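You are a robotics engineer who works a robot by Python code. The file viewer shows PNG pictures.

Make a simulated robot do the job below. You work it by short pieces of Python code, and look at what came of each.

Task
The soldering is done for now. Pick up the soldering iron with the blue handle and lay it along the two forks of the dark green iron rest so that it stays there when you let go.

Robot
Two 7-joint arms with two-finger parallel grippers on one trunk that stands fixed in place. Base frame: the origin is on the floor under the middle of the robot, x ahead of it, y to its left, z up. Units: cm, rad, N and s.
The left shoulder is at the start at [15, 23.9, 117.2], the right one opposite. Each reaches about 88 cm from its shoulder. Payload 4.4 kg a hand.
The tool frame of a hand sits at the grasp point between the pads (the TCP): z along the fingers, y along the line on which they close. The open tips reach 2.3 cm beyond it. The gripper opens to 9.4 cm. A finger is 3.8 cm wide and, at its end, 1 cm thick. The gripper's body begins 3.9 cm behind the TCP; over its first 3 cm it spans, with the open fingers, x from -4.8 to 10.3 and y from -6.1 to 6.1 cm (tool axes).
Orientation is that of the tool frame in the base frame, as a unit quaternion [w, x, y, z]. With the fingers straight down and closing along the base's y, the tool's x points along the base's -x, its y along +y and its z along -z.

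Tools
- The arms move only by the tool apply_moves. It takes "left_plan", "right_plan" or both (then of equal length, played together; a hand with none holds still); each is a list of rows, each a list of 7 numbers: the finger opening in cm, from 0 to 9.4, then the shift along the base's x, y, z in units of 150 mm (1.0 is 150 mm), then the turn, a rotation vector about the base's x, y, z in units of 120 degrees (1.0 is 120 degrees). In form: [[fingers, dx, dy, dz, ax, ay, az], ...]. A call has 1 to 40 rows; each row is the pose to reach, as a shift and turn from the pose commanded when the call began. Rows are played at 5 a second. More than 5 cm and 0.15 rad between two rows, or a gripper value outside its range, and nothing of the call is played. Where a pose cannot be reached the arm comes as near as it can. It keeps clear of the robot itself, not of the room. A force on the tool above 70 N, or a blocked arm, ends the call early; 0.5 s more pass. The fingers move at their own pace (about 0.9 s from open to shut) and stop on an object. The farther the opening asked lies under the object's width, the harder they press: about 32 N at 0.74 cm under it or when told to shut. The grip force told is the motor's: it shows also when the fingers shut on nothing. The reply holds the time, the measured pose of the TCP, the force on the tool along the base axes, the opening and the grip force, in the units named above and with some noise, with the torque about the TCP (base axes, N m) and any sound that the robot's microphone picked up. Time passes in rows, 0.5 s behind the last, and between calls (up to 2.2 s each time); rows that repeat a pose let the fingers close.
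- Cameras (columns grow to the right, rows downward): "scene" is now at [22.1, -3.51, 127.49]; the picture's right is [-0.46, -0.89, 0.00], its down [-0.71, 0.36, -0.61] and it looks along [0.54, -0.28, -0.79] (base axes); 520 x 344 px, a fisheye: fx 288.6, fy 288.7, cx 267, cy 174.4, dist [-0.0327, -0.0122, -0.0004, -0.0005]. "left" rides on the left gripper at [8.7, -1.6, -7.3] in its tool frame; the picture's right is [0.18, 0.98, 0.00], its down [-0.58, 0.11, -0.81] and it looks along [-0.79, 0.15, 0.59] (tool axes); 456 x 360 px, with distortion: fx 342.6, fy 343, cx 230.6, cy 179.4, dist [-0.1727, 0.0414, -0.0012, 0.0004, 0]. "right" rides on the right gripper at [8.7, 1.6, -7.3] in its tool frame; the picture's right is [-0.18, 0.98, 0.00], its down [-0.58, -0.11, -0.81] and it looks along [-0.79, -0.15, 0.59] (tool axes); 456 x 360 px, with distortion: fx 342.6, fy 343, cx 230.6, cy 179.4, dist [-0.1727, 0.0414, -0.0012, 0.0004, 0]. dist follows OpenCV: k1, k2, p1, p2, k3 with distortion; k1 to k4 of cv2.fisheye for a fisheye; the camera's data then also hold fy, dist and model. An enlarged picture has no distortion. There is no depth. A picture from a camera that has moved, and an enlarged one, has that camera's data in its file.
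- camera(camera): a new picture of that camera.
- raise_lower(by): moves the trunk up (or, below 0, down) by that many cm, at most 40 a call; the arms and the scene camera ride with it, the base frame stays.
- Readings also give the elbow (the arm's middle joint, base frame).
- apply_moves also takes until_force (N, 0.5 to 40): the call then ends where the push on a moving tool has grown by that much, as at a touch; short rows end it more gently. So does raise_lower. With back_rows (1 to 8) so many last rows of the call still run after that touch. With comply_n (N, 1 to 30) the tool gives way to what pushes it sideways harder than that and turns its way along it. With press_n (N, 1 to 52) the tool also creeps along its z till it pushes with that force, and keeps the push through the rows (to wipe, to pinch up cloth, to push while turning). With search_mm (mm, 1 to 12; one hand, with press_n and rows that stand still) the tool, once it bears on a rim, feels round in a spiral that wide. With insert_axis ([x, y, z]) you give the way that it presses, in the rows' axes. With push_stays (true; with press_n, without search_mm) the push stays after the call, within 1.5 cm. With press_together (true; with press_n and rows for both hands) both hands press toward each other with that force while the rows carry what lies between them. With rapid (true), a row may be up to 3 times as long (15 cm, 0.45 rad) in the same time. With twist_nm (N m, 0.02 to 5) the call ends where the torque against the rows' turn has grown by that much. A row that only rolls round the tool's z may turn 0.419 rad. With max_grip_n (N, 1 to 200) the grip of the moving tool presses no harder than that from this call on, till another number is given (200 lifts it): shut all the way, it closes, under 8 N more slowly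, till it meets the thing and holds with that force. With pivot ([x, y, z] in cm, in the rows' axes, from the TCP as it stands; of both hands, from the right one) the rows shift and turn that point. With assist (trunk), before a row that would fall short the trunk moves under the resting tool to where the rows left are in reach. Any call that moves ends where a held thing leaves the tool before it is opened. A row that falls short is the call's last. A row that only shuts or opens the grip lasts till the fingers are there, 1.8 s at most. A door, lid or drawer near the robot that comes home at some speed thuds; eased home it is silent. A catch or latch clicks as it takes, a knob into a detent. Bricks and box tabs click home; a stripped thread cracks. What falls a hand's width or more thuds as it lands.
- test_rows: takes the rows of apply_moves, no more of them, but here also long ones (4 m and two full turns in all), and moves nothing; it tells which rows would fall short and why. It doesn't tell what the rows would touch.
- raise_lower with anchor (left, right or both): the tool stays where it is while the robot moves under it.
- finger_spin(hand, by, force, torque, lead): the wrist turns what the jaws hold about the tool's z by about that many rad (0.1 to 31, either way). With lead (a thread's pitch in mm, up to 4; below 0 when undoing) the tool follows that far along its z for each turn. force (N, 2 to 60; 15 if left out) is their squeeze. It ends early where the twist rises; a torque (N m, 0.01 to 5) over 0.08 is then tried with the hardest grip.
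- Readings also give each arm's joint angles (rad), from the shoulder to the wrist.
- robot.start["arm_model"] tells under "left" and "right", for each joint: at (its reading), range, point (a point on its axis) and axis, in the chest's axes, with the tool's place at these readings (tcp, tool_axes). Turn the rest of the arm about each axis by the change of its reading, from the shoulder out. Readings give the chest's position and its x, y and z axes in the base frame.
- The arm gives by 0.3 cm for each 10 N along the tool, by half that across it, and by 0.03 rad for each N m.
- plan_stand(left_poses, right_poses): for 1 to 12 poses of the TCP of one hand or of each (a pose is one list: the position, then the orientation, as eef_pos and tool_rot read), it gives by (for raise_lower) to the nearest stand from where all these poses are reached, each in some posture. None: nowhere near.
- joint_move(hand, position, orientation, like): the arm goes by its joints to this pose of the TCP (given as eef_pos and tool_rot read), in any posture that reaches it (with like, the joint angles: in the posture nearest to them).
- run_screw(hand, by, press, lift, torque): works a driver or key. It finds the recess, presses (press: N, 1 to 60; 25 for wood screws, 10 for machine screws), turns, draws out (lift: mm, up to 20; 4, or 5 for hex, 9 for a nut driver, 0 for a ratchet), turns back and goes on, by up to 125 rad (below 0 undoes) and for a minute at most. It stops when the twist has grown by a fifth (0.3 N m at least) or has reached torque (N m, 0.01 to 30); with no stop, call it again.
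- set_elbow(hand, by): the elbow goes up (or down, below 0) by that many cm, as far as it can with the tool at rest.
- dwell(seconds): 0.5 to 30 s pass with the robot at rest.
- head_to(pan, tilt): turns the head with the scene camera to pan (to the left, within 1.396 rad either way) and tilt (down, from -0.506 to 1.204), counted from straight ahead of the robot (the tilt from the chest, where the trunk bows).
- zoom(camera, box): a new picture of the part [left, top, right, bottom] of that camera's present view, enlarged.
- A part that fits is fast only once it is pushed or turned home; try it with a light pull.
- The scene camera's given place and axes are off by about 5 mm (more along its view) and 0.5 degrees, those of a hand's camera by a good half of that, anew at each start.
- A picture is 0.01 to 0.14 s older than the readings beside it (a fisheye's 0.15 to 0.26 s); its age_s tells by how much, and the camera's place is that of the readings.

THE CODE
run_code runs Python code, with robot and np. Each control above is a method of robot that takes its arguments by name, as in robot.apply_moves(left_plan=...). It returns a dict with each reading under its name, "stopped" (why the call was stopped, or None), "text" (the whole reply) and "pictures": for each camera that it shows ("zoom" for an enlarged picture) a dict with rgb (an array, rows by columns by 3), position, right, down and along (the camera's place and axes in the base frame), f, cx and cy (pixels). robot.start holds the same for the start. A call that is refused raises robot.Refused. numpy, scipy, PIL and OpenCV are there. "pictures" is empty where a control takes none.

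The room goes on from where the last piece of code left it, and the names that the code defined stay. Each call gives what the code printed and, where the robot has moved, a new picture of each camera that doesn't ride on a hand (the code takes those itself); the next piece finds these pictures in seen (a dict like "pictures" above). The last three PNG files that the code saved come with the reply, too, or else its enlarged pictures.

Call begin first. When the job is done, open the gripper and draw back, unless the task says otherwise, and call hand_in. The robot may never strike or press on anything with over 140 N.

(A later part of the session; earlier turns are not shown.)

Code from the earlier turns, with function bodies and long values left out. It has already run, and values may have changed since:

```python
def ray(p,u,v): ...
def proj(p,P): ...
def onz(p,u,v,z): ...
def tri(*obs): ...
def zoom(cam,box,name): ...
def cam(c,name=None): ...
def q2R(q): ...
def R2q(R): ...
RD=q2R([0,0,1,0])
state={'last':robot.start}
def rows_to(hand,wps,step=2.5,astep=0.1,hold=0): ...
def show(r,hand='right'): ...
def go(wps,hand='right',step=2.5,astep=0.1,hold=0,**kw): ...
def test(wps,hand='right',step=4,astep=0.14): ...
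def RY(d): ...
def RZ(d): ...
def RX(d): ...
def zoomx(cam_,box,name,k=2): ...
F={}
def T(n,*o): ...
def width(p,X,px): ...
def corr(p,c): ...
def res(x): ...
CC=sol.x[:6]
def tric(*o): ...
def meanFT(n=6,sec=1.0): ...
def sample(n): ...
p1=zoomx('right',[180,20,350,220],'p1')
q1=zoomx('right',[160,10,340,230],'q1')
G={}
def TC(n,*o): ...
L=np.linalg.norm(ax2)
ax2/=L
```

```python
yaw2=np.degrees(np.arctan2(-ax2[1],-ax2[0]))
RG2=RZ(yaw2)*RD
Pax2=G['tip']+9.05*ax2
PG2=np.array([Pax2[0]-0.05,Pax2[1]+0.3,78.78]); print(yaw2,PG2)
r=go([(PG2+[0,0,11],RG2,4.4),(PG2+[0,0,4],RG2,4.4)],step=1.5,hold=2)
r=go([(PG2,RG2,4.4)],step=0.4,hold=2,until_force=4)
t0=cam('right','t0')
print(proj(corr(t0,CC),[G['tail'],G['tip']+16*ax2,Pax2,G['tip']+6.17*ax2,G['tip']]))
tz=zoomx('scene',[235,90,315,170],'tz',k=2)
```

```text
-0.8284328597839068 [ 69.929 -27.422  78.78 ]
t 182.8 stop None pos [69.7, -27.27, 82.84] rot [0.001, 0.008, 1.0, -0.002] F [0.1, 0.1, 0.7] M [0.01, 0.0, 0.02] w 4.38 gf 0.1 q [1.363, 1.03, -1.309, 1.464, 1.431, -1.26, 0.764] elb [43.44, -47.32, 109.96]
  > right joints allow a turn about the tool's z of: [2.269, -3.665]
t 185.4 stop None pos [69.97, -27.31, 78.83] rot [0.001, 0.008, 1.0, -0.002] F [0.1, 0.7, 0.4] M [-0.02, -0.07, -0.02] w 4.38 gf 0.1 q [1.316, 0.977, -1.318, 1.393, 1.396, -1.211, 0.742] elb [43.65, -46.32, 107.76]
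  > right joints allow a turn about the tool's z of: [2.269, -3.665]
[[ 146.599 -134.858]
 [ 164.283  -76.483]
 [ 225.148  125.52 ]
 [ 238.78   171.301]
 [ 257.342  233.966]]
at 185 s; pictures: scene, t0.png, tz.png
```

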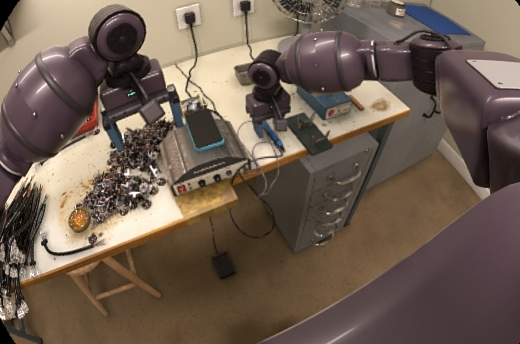

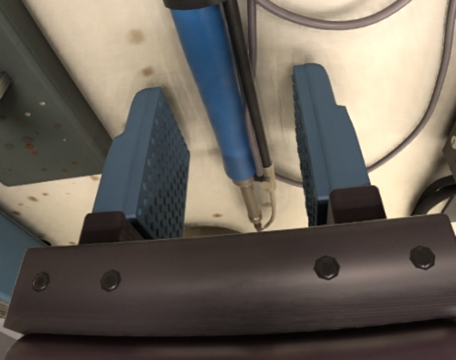

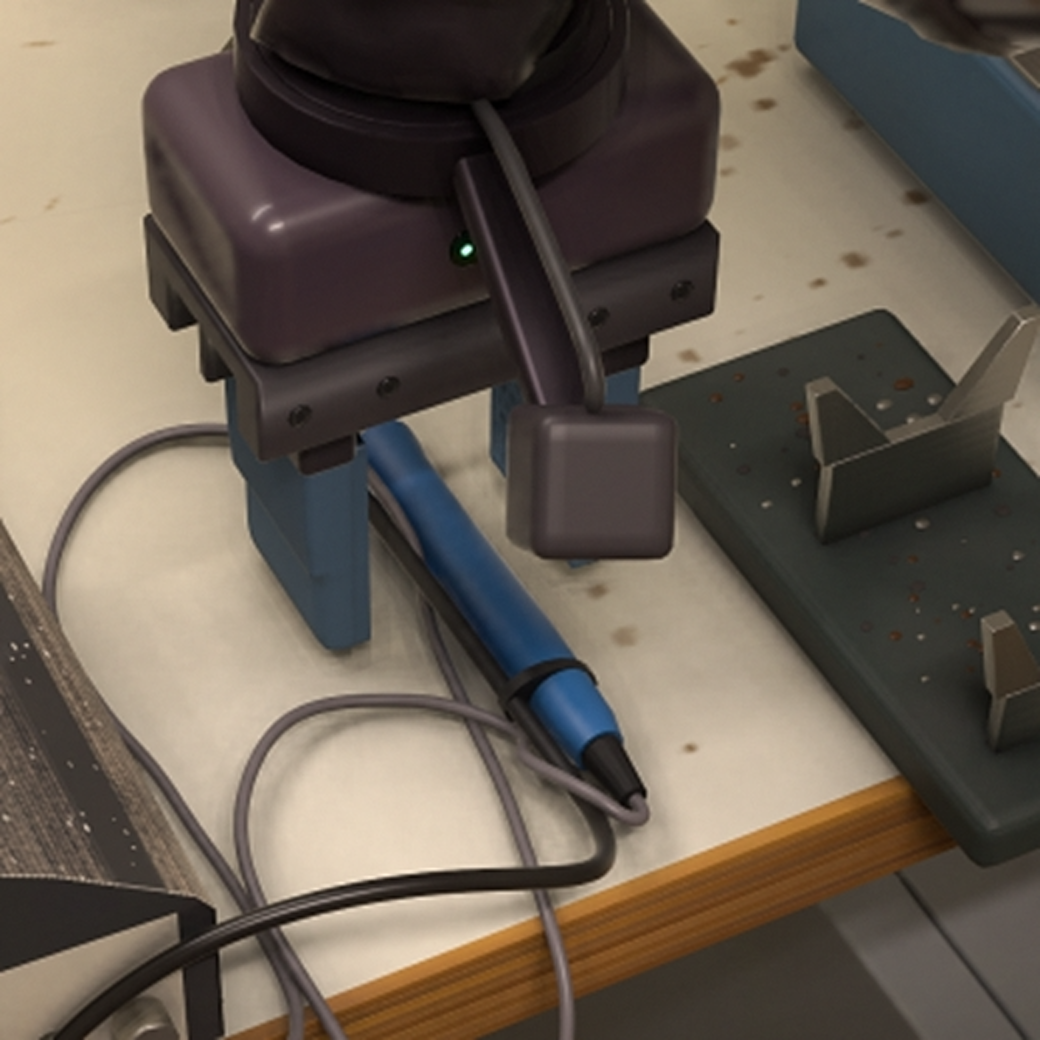

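```python
r=go([(None,None,0.0)],hold=7,max_grip_n=20)
u0=cam('right','u0')
r=go([(PG2+[0,0,2],RG2,0.0)],step=0.4,hold=3,until_force=6)
u1=cam('right','u1')
uz=zoomx('scene',[235,90,315,170],'uz',k=2)
```

```text
t 188.4 stop None pos [69.97, -27.31, 78.82] rot [0.0, 0.008, 1.0, -0.002] F [-1.0, 0.0, 0.8] M [0.0, -0.04, 0.01] w 1.99 gf 18.8 q [1.316, 0.977, -1.318, 1.395, 1.398, -1.211, 0.74] elb [43.65, -46.32, 107.76]
  > right joints allow a turn about the tool's z of: [2.269, -3.665]
t 190.2 stop None pos [69.83, -27.42, 80.8] rot [0.001, 0.008, 1.0, -0.002] F [-0.1, 0.3, -0.6] M [-0.03, 0.0, 0.03] w 1.99 gf 18.4 q [1.335, 1.004, -1.304, 1.428, 1.41, -1.243, 0.749] elb [43.52, -46.79, 108.68]
  > right joints allow a turn about the tool's z of: [2.269, -3.665]
at 190 s; pictures: scene, u0.png, u1.png, uz.png
```

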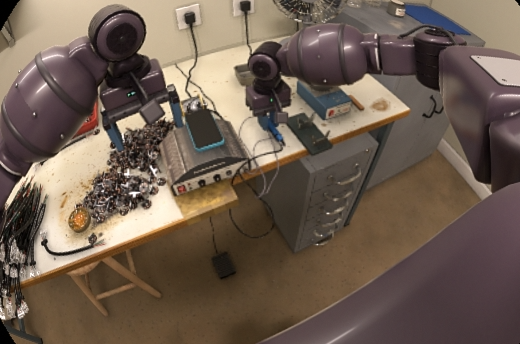

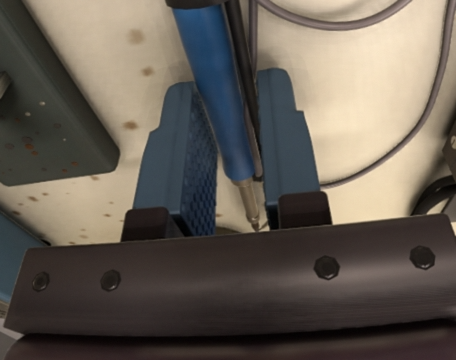

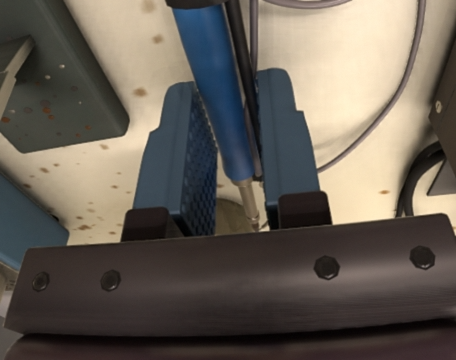

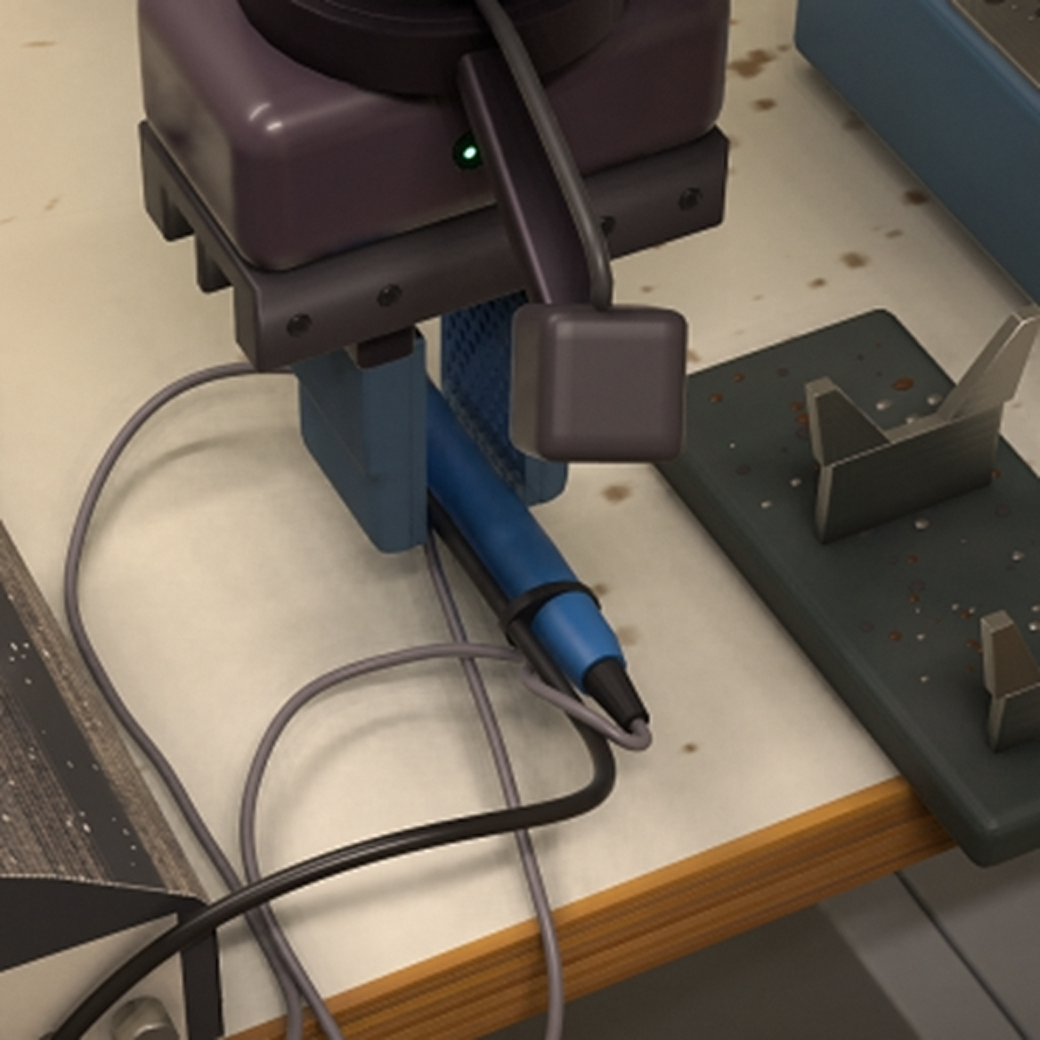

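```python
v1=zoomx('right',[200,110,320,240],'v1')
v2=zoomx('right',[190,0,310,130],'v2')
```

```text
at 190 s; pictures: v1.png, v2.png
```

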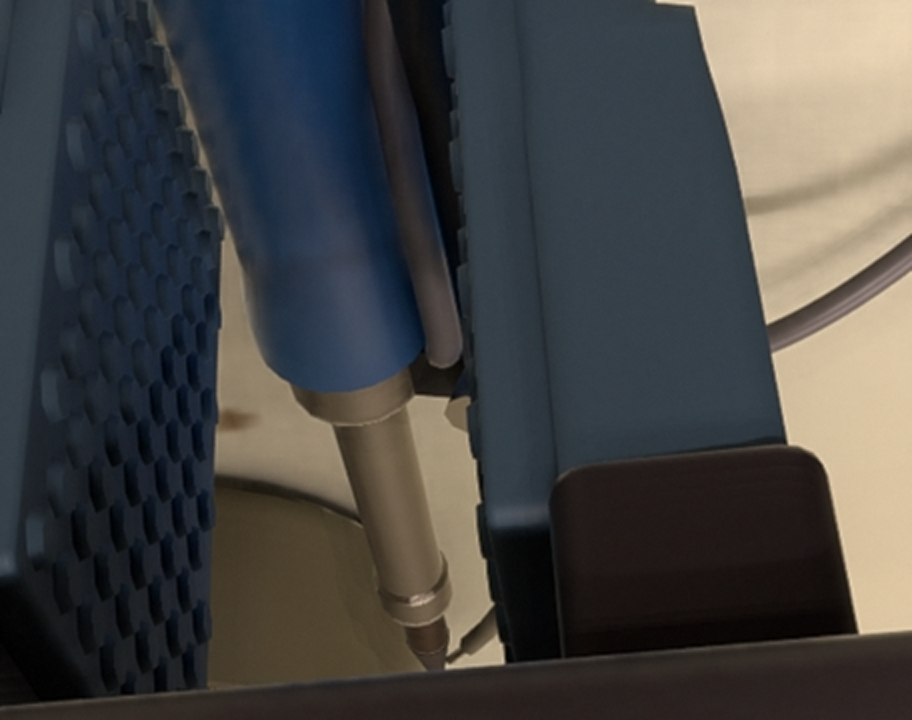

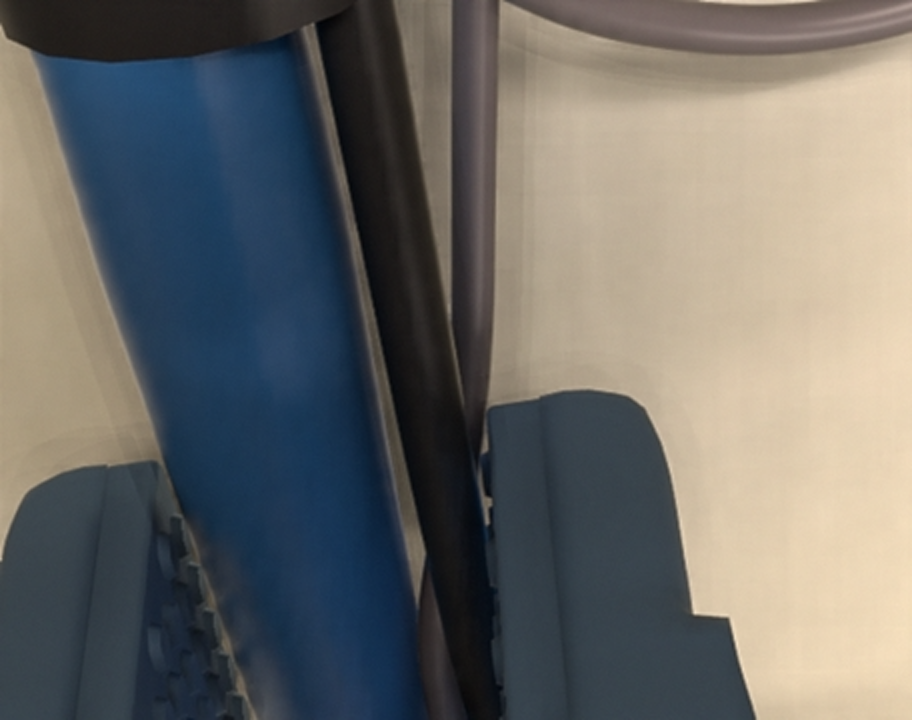

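```python
r=go([([69,-27.4,90],RG2,0.0)],step=0.6,hold=5,until_force=3)
w0=cam('right','w0')
wz=zoomx('scene',[215,70,335,190],'wz',k=2)
```

```text
t 195.0 stop None pos [69.01, -27.36, 90.1] rot [0.001, 0.008, 1.0, -0.002] F [-0.5, 0.2, -1.0] M [0.03, -0.03, 0.01] w 1.99 gf 18.1 q [1.426, 1.117, -1.257, 1.581, 1.487, -1.367, 0.799] elb [42.99, -48.84, 113.61]
  > right joints allow a turn about the tool's z of: [2.094, -3.665]
at 195 s; pictures: scene, w0.png, wz.png
```

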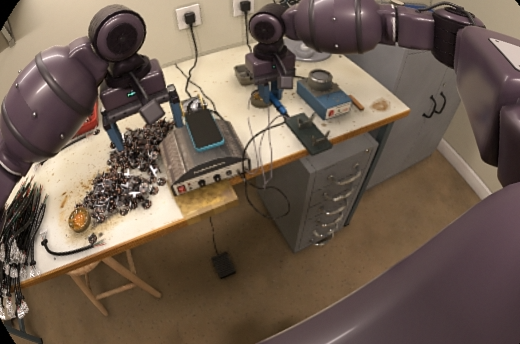

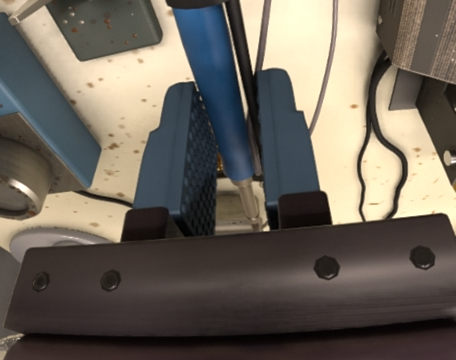

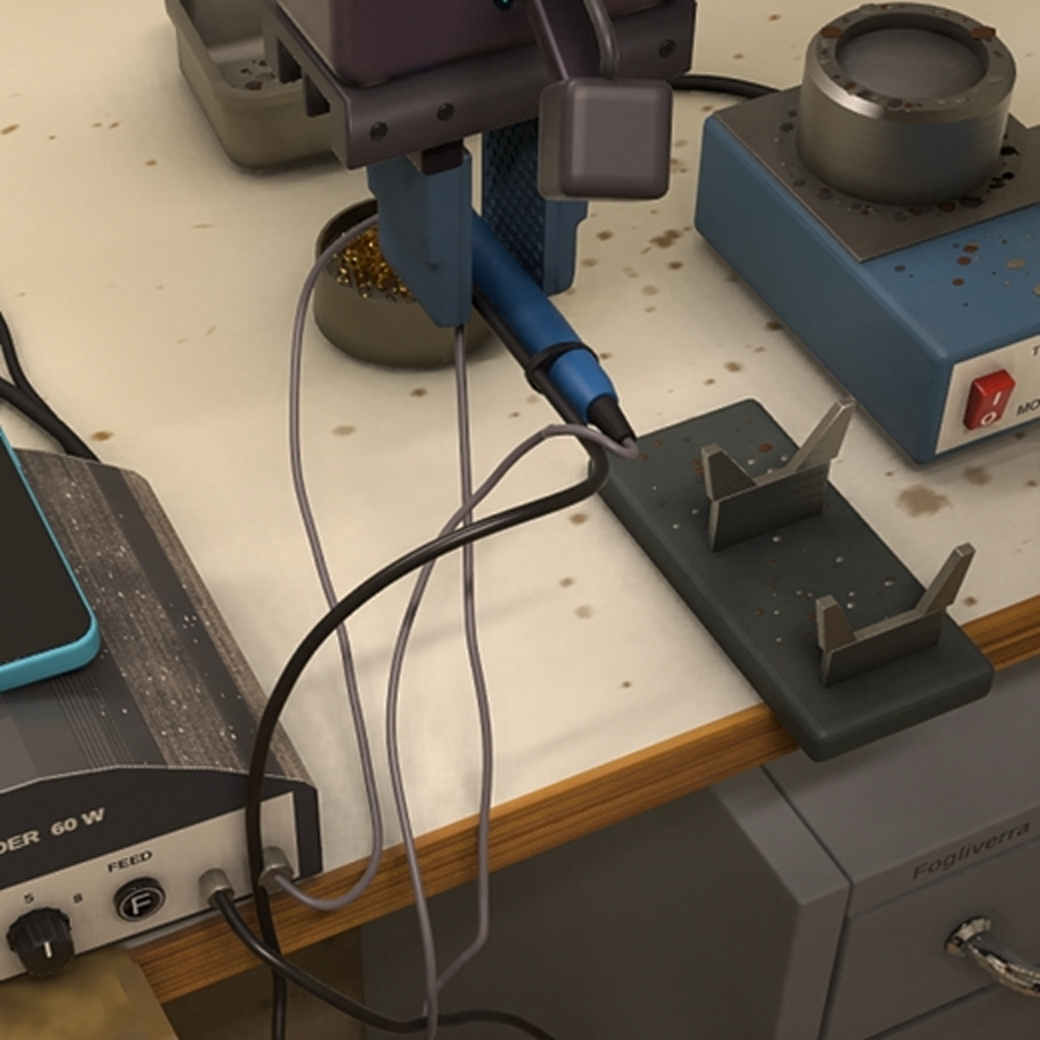

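```python
w=[([70,-28,99],RG2,0.0)]
test(w+[([72,-30,108],RG2,0.0)])
r=go(w,step=0.5,hold=5,until_force=2.5)
x0_=cam('right','x0')
xz=zoomx('scene',[200,45,345,190],'xz',k=2)
```

```text
every row is in reach
t 200.0 stop None pos [69.93, -28.0, 99.18] rot [0.001, 0.008, 1.0, -0.002] F [-0.4, 0.1, -1.9] M [-0.04, 0.0, -0.01] w 1.99 gf 19.0 q [1.538, 1.168, -1.203, 1.583, 1.58, -1.503, 0.771] elb [42.58, -49.41, 117.68]
  > right joints allow a turn about the tool's z of: [2.094, -3.665]
at 200 s; pictures: scene, x0.png, xz.png
```

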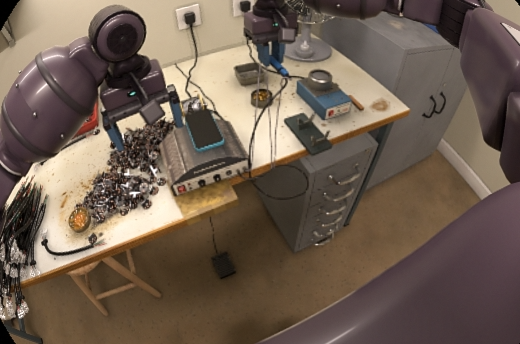

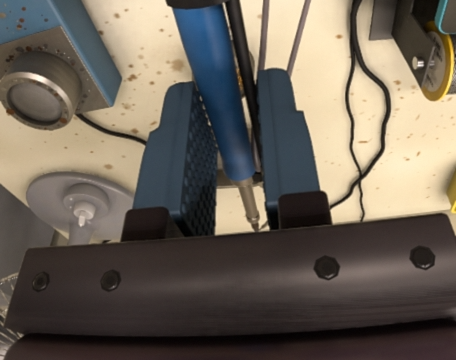

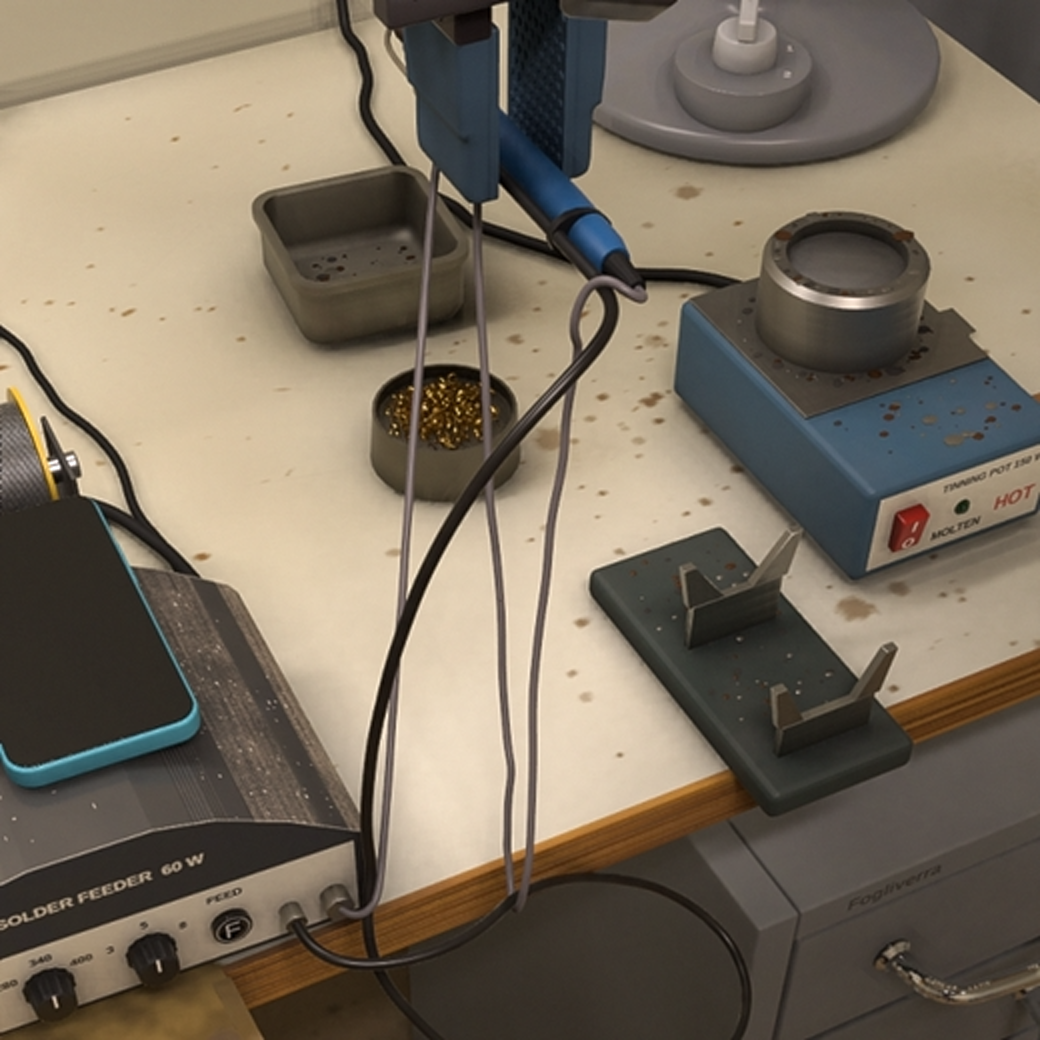

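```python
for i in range(2):
    r=robot.dwell(seconds=4); print(r['right_mean force'],r['right_moment'])
v1=zoomx('right',[200,110,320,240],'v1')
v2=zoomx('right',[190,0,310,130],'v2')
```

```text
[-0.65, 0.37, -1.72] [-0.03, -0.01, -0.02]
[-0.62, 0.43, -1.81] [-0.01, -0.01, -0.01]
at 208 s; pictures: scene, v1.png, v2.png
```

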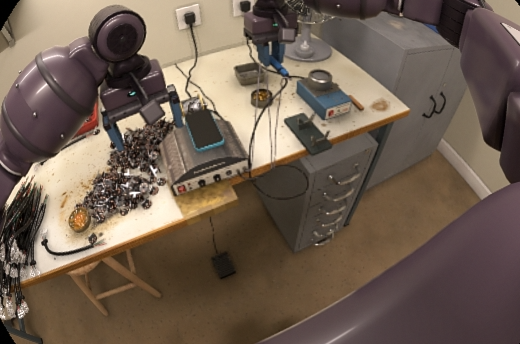

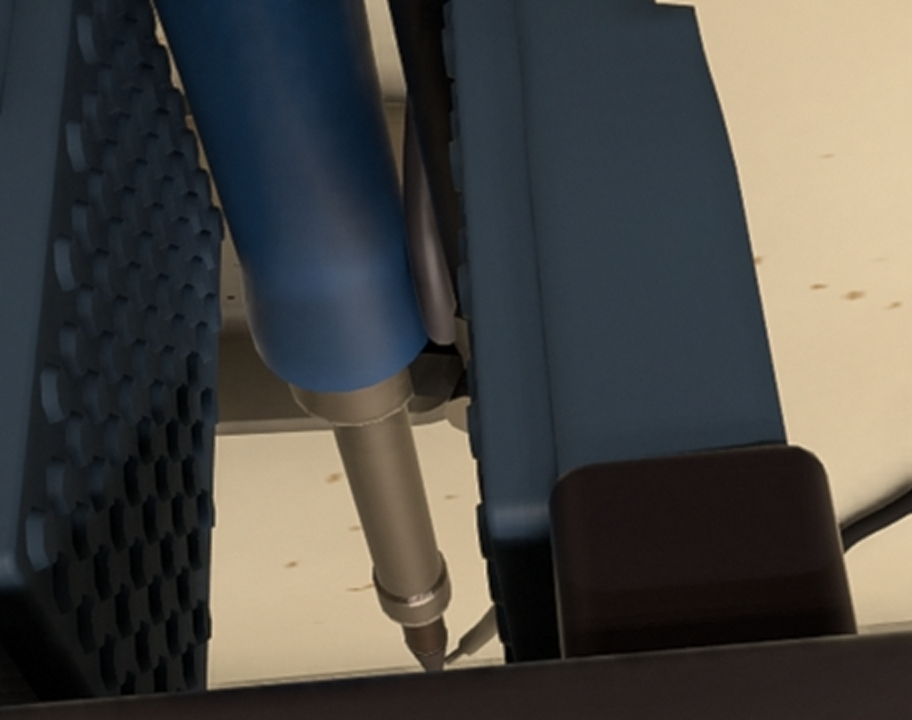

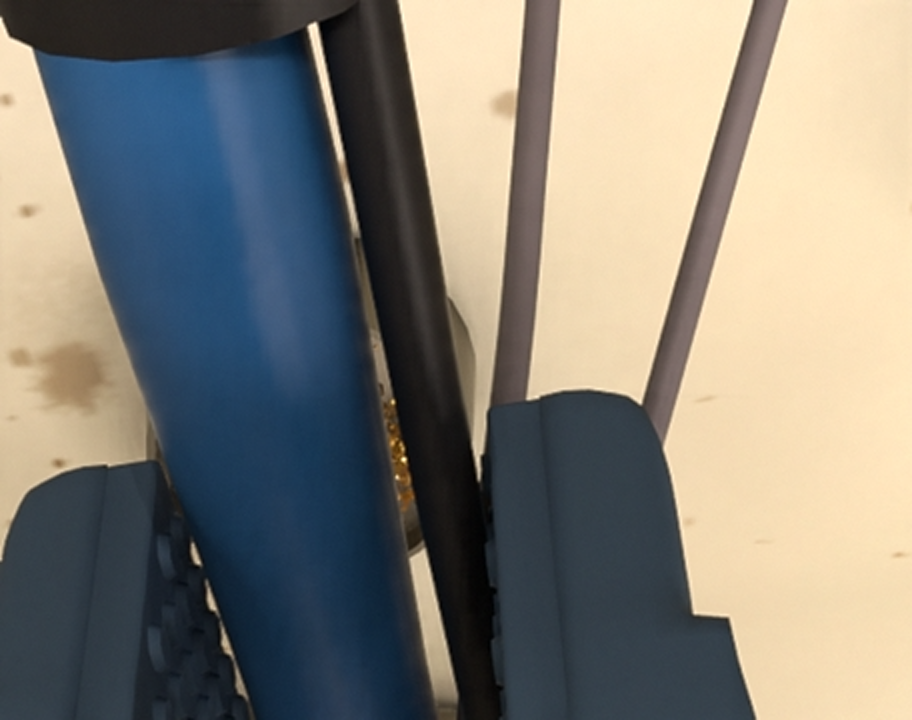

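```python
r=go([([70.5,-28.3,100.7],RG2,0.0)],step=0.15,hold=5,until_force=3)
r=robot.dwell(seconds=2); print(r['right_mean force'],r['right_moment'])
v1=zoomx('right',[200,110,320,240],'v1')
xz=zoomx('scene',[200,45,345,190],'xz',k=2)
```

```text
t 211.6 stop None pos [70.42, -28.24, 100.7] rot [0.001, 0.008, 1.0, -0.002] F [0.1, 1.1, -1.4] M [-0.03, -0.07, 0.0] w 1.99 gf 18.5 q [1.578, 1.176, -1.216, 1.567, 1.604, -1.517, 0.759] elb [42.94, -49.09, 118.84]
  > right joints allow a turn about the tool's z of: [2.269, -3.665]
[0.07, 0.14, -1.4] [-0.01, -0.08, -0.03]
at 214 s; pictures: scene, v1.png, xz.png
```

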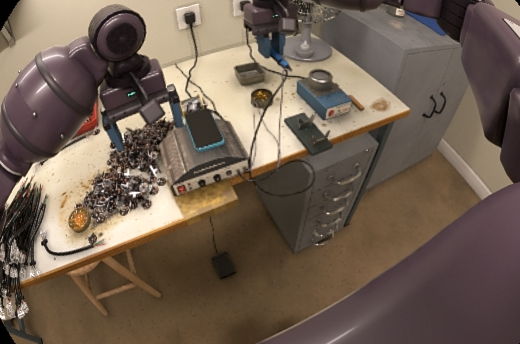

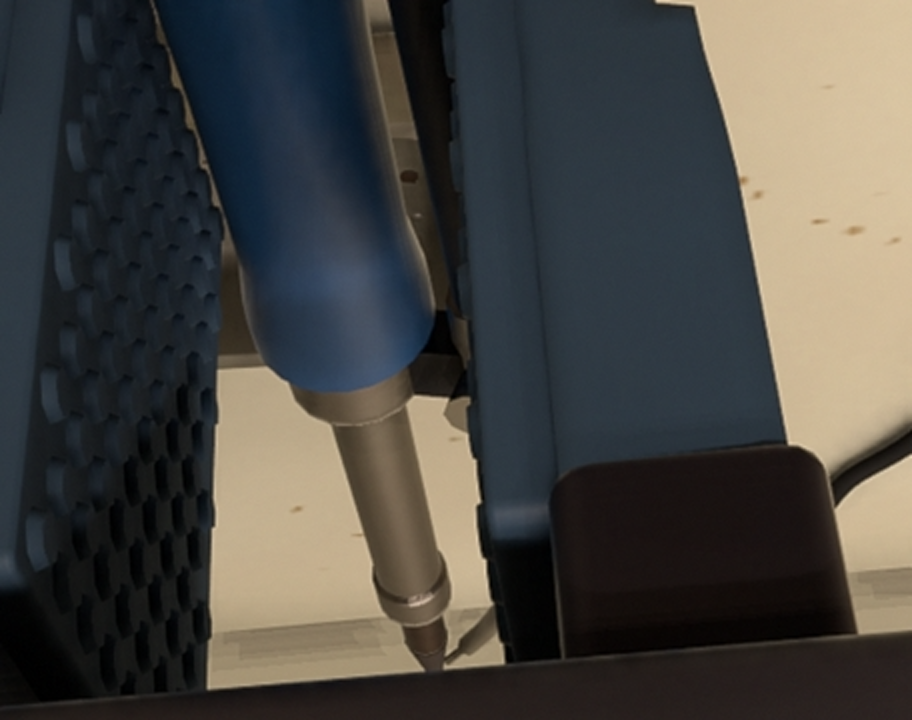

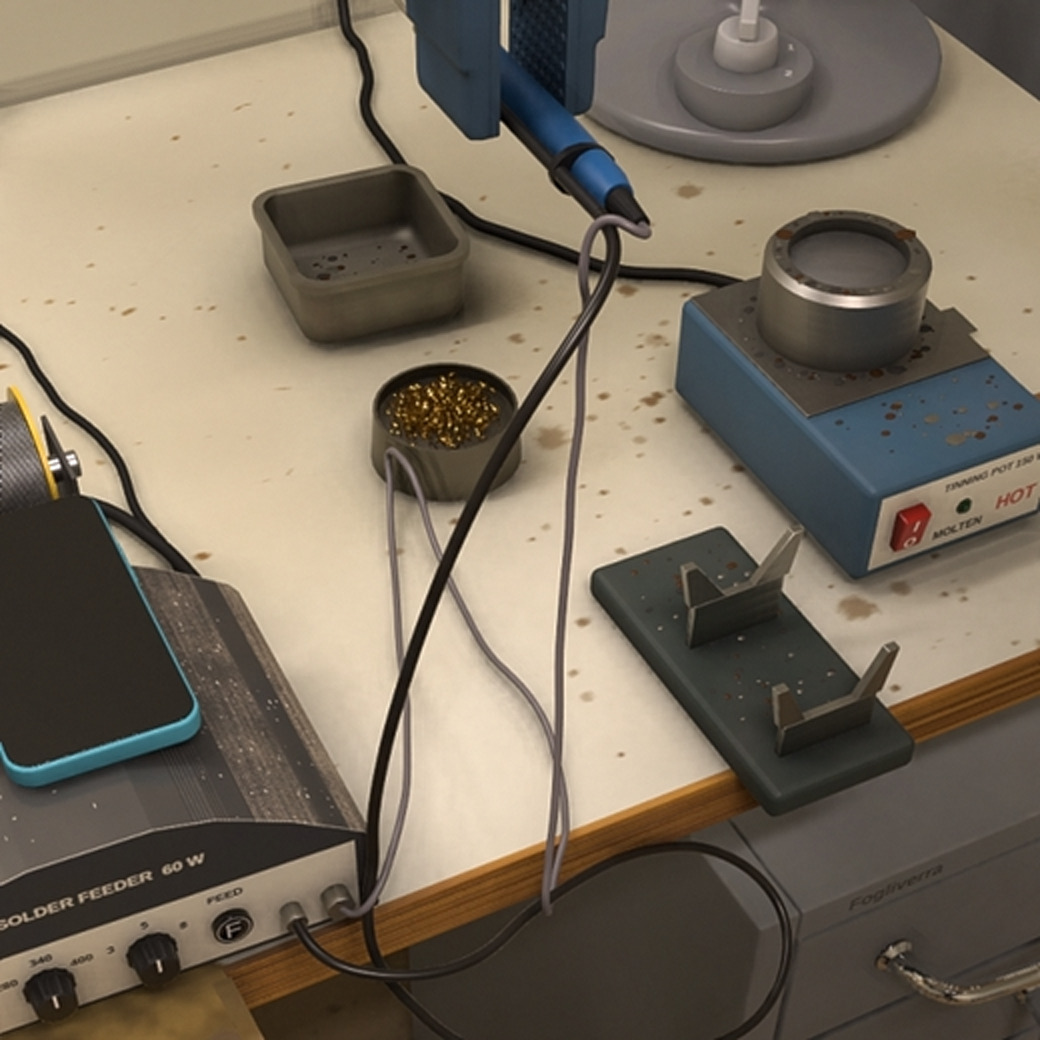

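```python
RP=RZ(-0.35)*RD
w=[([62,-28,93],RG2,0.0),([60,-32,88],RP,0.0),([61.8,-35.95,86],RP,0.0)]
test(w+[([61.8,-35.95,81.8],RY(-3)*RP,0.0)])
r=go(w,step=0.8,hold=4,until_force=4)
y0=cam('right','y0')
yz=zoomx('scene',[230,85,370,225],'yz',k=2)
```

```text
every row is in reach
t 223.9 stop None pos [61.92, -35.75, 85.95] rot [-0.001, 0.004, 1.0, 0.0] F [0.2, 0.5, -0.9] M [0.0, 0.03, 0.03] w 1.99 gf 18.5 q [1.271, 1.346, -1.281, 1.768, 1.463, -1.213, 0.744] elb [35.97, -54.93, 114.43]
  > right joints allow a turn about the tool's z of: [2.269, -3.665]
at 224 s; pictures: scene, y0.png, yz.png
```

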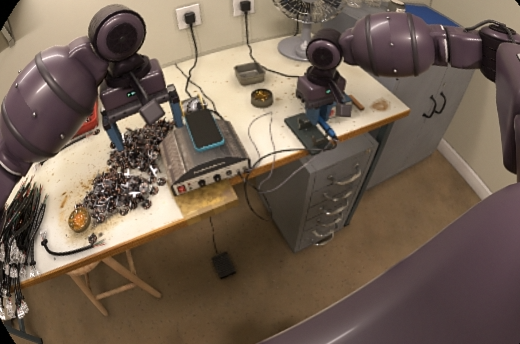

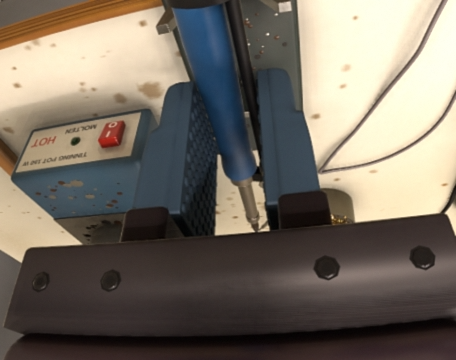

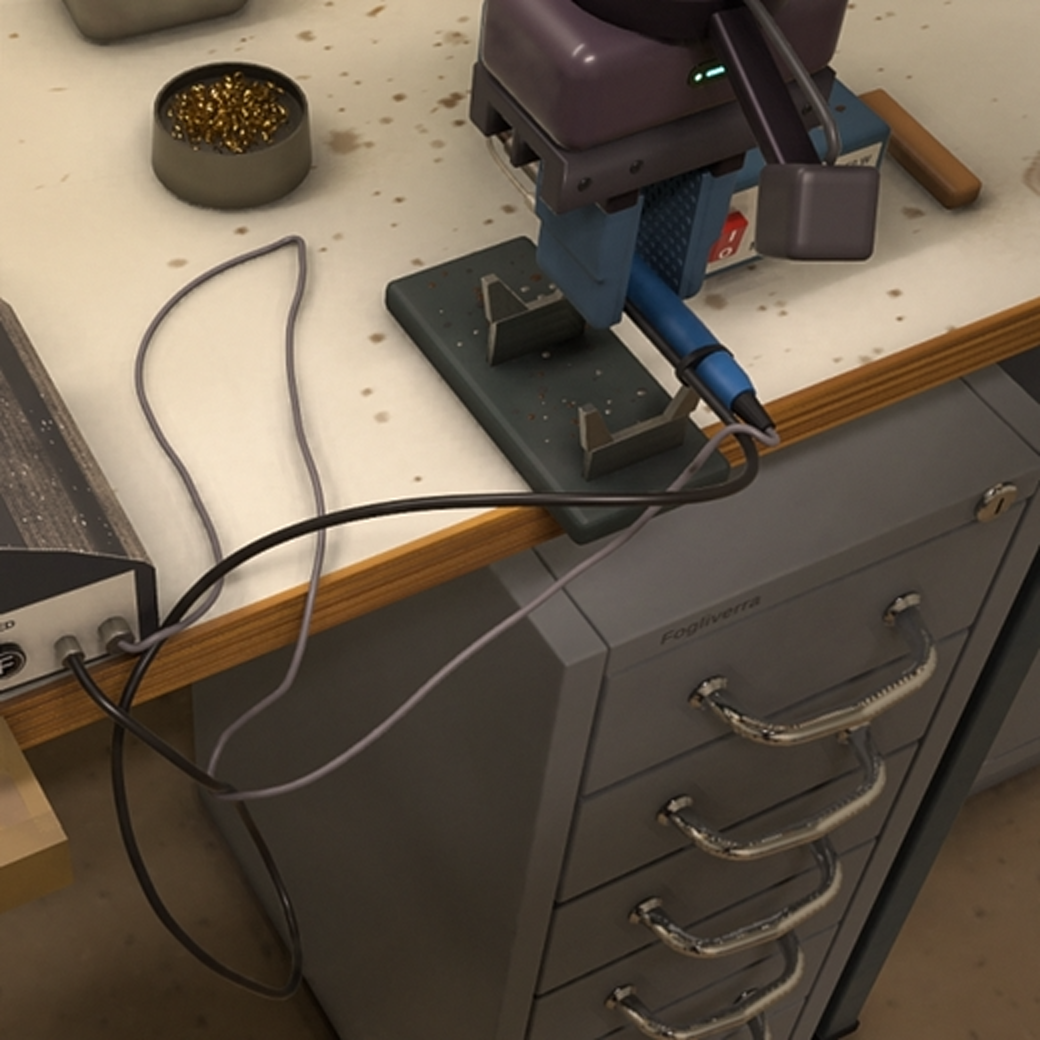

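```python
r=go([([62.3,-35.95,83.4],RP,0.0)],step=0.3,hold=3,until_force=2.5)
aa=cam('right','aa')
az=zoomx('scene',[275,95,355,175],'az',k=2)
A3=sample(120)
```

```text
t 226.5 stop None pos [62.39, -35.66, 83.45] rot [-0.001, 0.004, 1.0, 0.0] F [-0.2, 0.3, -0.7] M [-0.01, 0.01, 0.01] w 1.99 gf 18.7 q [1.243, 1.304, -1.29, 1.719, 1.435, -1.185, 0.733] elb [36.28, -54.77, 113.15]
  > right joints allow a turn about the tool's z of: [2.269, -3.665]
R F [ 0.0135  0.011  -0.7316] [0.0201 0.0196 0.0215] M [ 0.0014 -0.0097  0.0008] [0.0021 0.0018 0.0019]
L F [ 0.0142 -0.0193  0.0124] [0.0214 0.0194 0.0202] M [0.0019 0.0018 0.0012] [0.0019 0.0018 0.0019]
wall 131.44836497306824 sim 287.7
at 288 s; pictures: scene, aa.png, az.png
```

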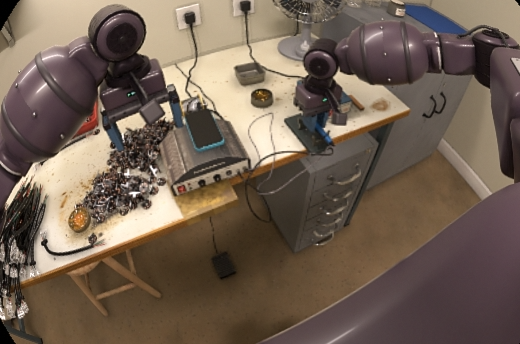

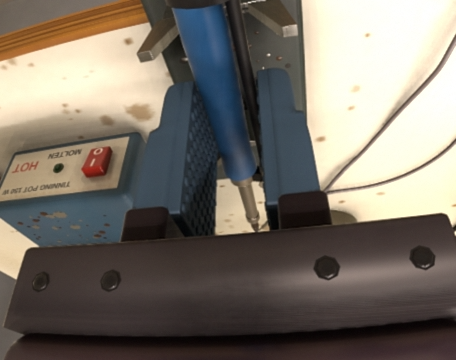

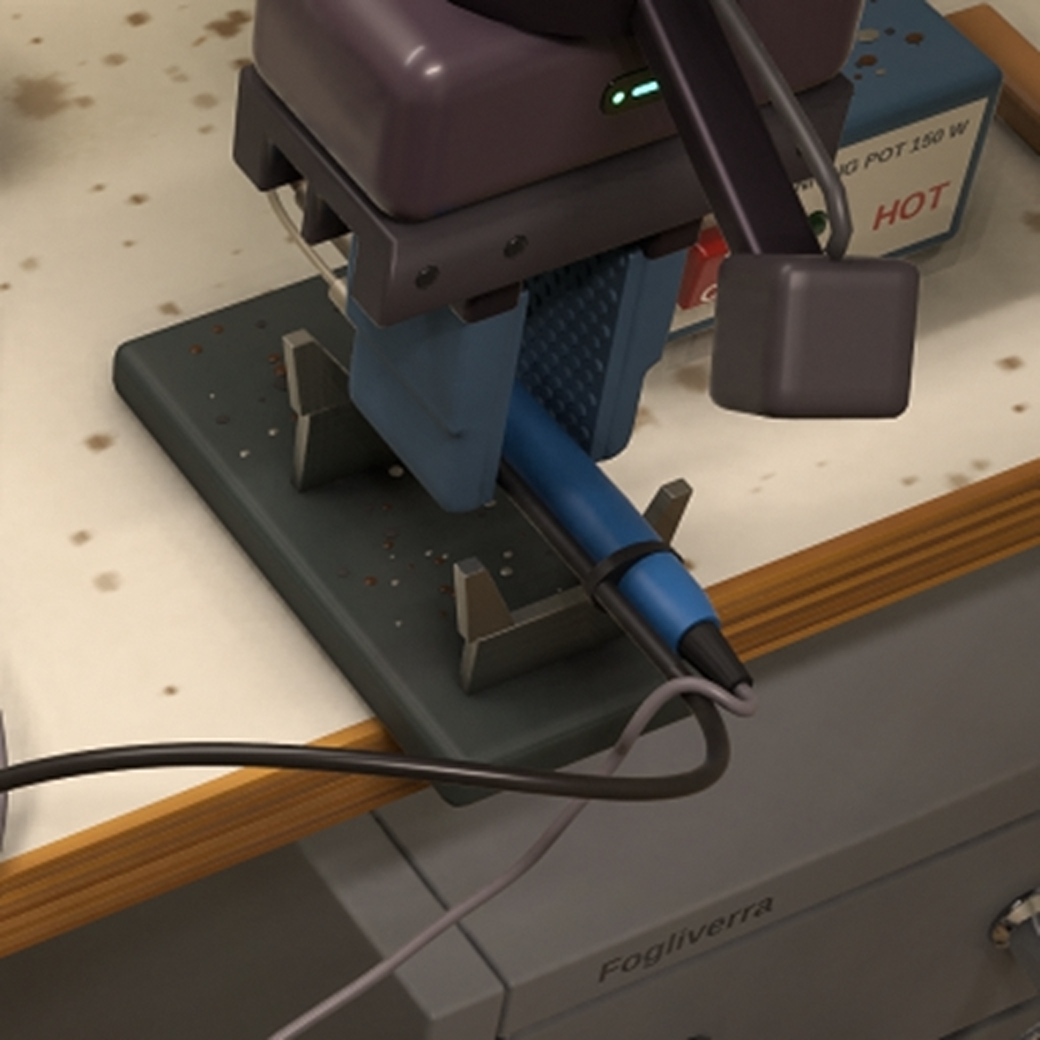

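```python
ab=zoomx('right',[120,0,320,120],'ab')
ac=zoomx('right',[190,110,310,240],'ac')
print(proj(corr(ab,CC),[F['farR'],F['farL'],F['farNotchR'],F['farNotchL']]))
print(ab['position'], state['last']['right_eef_pos'])
```

```text
[[362.134 919.475]
 [811.751 866.732]
 [518.726 758.465]
 [628.921 746.935]]
[ 53.51 -34.09  90.65] [62.39, -35.66, 83.45]
at 288 s; pictures: ab.png, ac.png
```

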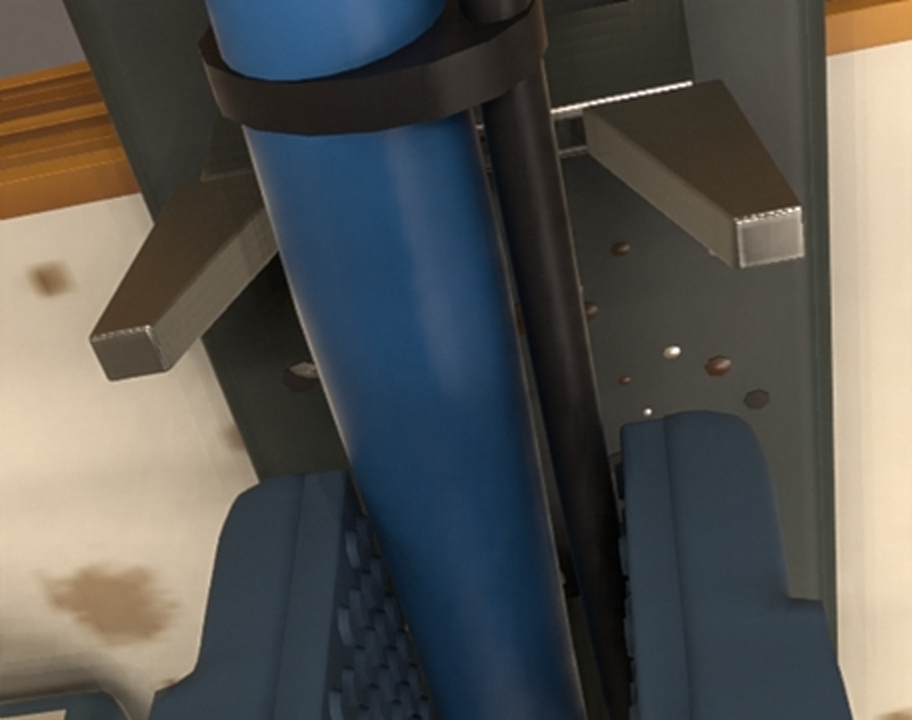

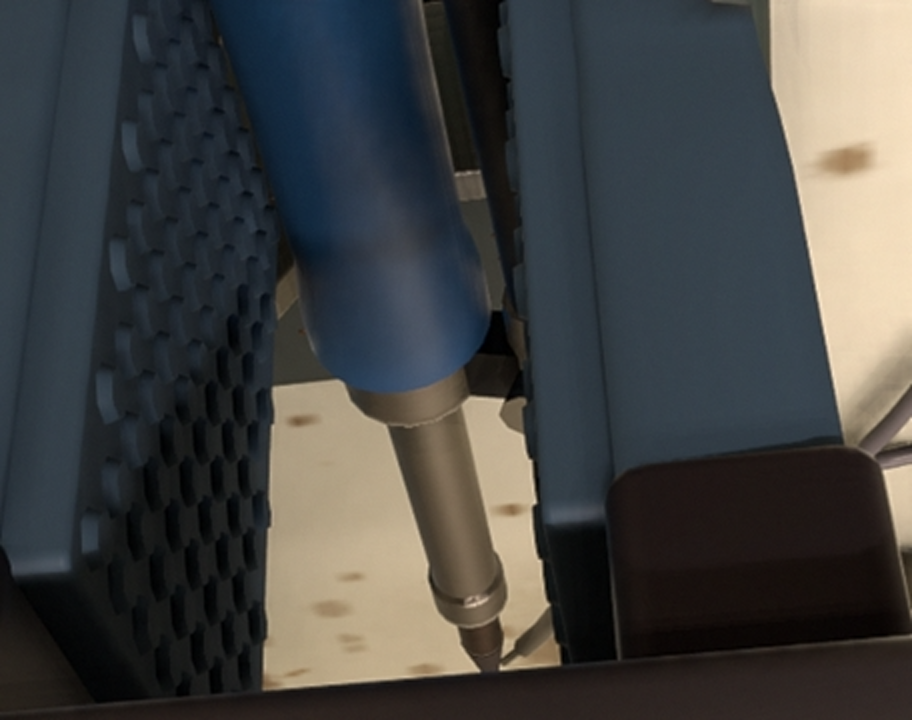

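```python
cab,cac=corr(ab,CC),corr(ac,CC)
print(proj(cab,[F['nearR'],F['nearL'],F['nearNotchR'],F['nearNotchL']]),'obs (131,353),(770,237),-,(586,132)')
print(proj(cac,[F['farNotchR'],F['farNotchL']]),'obs L ~ (484,185)')
print('nearR',onz(cab,131,353,81.17),'nearL',onz(cab,770,237,81.17))
# handle axis from its silhouette
def sil(p,l1,l2,r1_,r2_,rad):
    o,a=ray(p,*l1); _,b=ray(p,*l2); _,c=ray(p,*r1_); _,d=ray(p,*r2_)
    n1=np.cross(a,b); n1/=np.linalg.norm(n1); n2=np.cross(c,d); n2/=np.linalg.norm(n2)
    if n1@c<0:n1=-n1
    if n2@a<0:n2=-n2
    u=np.cross(n1,n2); u/=np.linalg.norm(u); u*=np.sign(u[0])
    out=[np.linalg.solve(np.array([n1,n2,[1,0,0]]),[n1@o+rad,n2@o+rad,x]) for x in (59.23,62.39,65.63)]
    return u,np.array(out)
for rad in (0.66,0.70): print(rad,sil(cab,(243,128),(400,610),(473,112),(572,640),rad))
def onx(p,u,v,x):
    o,d=ray(p,u,v); return o+d*(x-o[0])/d[0]
xt=62.39+9.0
print('tip',onx(cac,492,676,xt),'collar',onx(cac,468,588,xt-1.85),'nutfront',onx(cac,409,385,xt-5.42),'hfront',onx(cac,397,318,xt-6.17))
```

```text
[[128.961 359.398]
 [770.81  243.555]
 [309.661 192.669]
 [584.642 140.486]] obs (131,353),(770,237),-,(586,132)
[[363.45  207.856]
 [504.103 193.14 ]] obs L ~ (484,185)
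nearR [ 59.149 -38.179  81.17 ] nearL [ 59.191 -33.524  81.17 ]
0.66 (array([ 0.996, -0.039, -0.075]), array([[ 59.23 , -35.96 ,  81.912],
       [ 62.39 , -36.084,  81.676],
       [ 65.63 , -36.212,  81.434]]))
0.7 (array([ 0.996, -0.039, -0.075]), array([[ 59.23 , -36.054,  81.401],
       [ 62.39 , -36.179,  81.165],
       [ 65.63 , -36.306,  80.923]]))
tip [ 71.39  -36.314  81.441] collar [ 69.54  -36.289  81.417] nutfront [ 65.97  -36.244  81.503] hfront [ 65.22  -36.206  81.377]
at 288 s; pictures: none, as the robot has not moved
```

```python
RF=RZ(-0.2)*RY(-3)*RD
r=go([([62.22,-35.9,82.6],RF,0.0)],step=0.2,astep=0.015,hold=3,until_force=2.5)
ab=zoomx('right',[120,0,320,120],'ab')
ac=zoomx('right',[190,110,310,240],'ac')
cab,cac=corr(ab,CC),corr(ac,CC)
print(proj(cab,[F['nearR'],F['nearL'],F['nearNotchR'],F['nearNotchL']]))
print(proj(cac,[F['farNotchR'],F['farNotchL']]))
xt=r['right_eef_pos'][0]+9.1
print('tip',onx(cac,492,676,xt),'collar',onx(cac,468,588,xt-1.85),'nutfront',onx(cac,409,385,xt-5.42),'hfront',onx(cac,397,318,xt-6.17))
az=zoomx('scene',[275,95,355,175],'az',k=2)
```

```text
t 289.5 stop None pos [62.18, -35.78, 82.72] rot [0.025, 0.003, 1.0, -0.001] F [0.3, 0.8, -0.4] M [0.03, 0.02, -0.01] w 1.99 gf 18.7 q [1.239, 1.314, -1.314, 1.744, 1.388, -1.121, 0.768] elb [36.08, -54.63, 113.1]
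  > right joints allow a turn about the tool's z of: [2.269, -3.665]
[[113.812 430.031]
 [784.53  314.078]
 [298.521 238.753]
 [586.512 185.466]]
[[361.091 245.737]
 [504.503 230.969]]
tip [ 71.28  -36.281  81.307] collar [ 69.43  -36.259  81.195] nutfront [ 65.86  -36.219  81.111] hfront [ 65.11  -36.181  80.957]
at 290 s; pictures: scene, ab.png, ac.png, az.png
```

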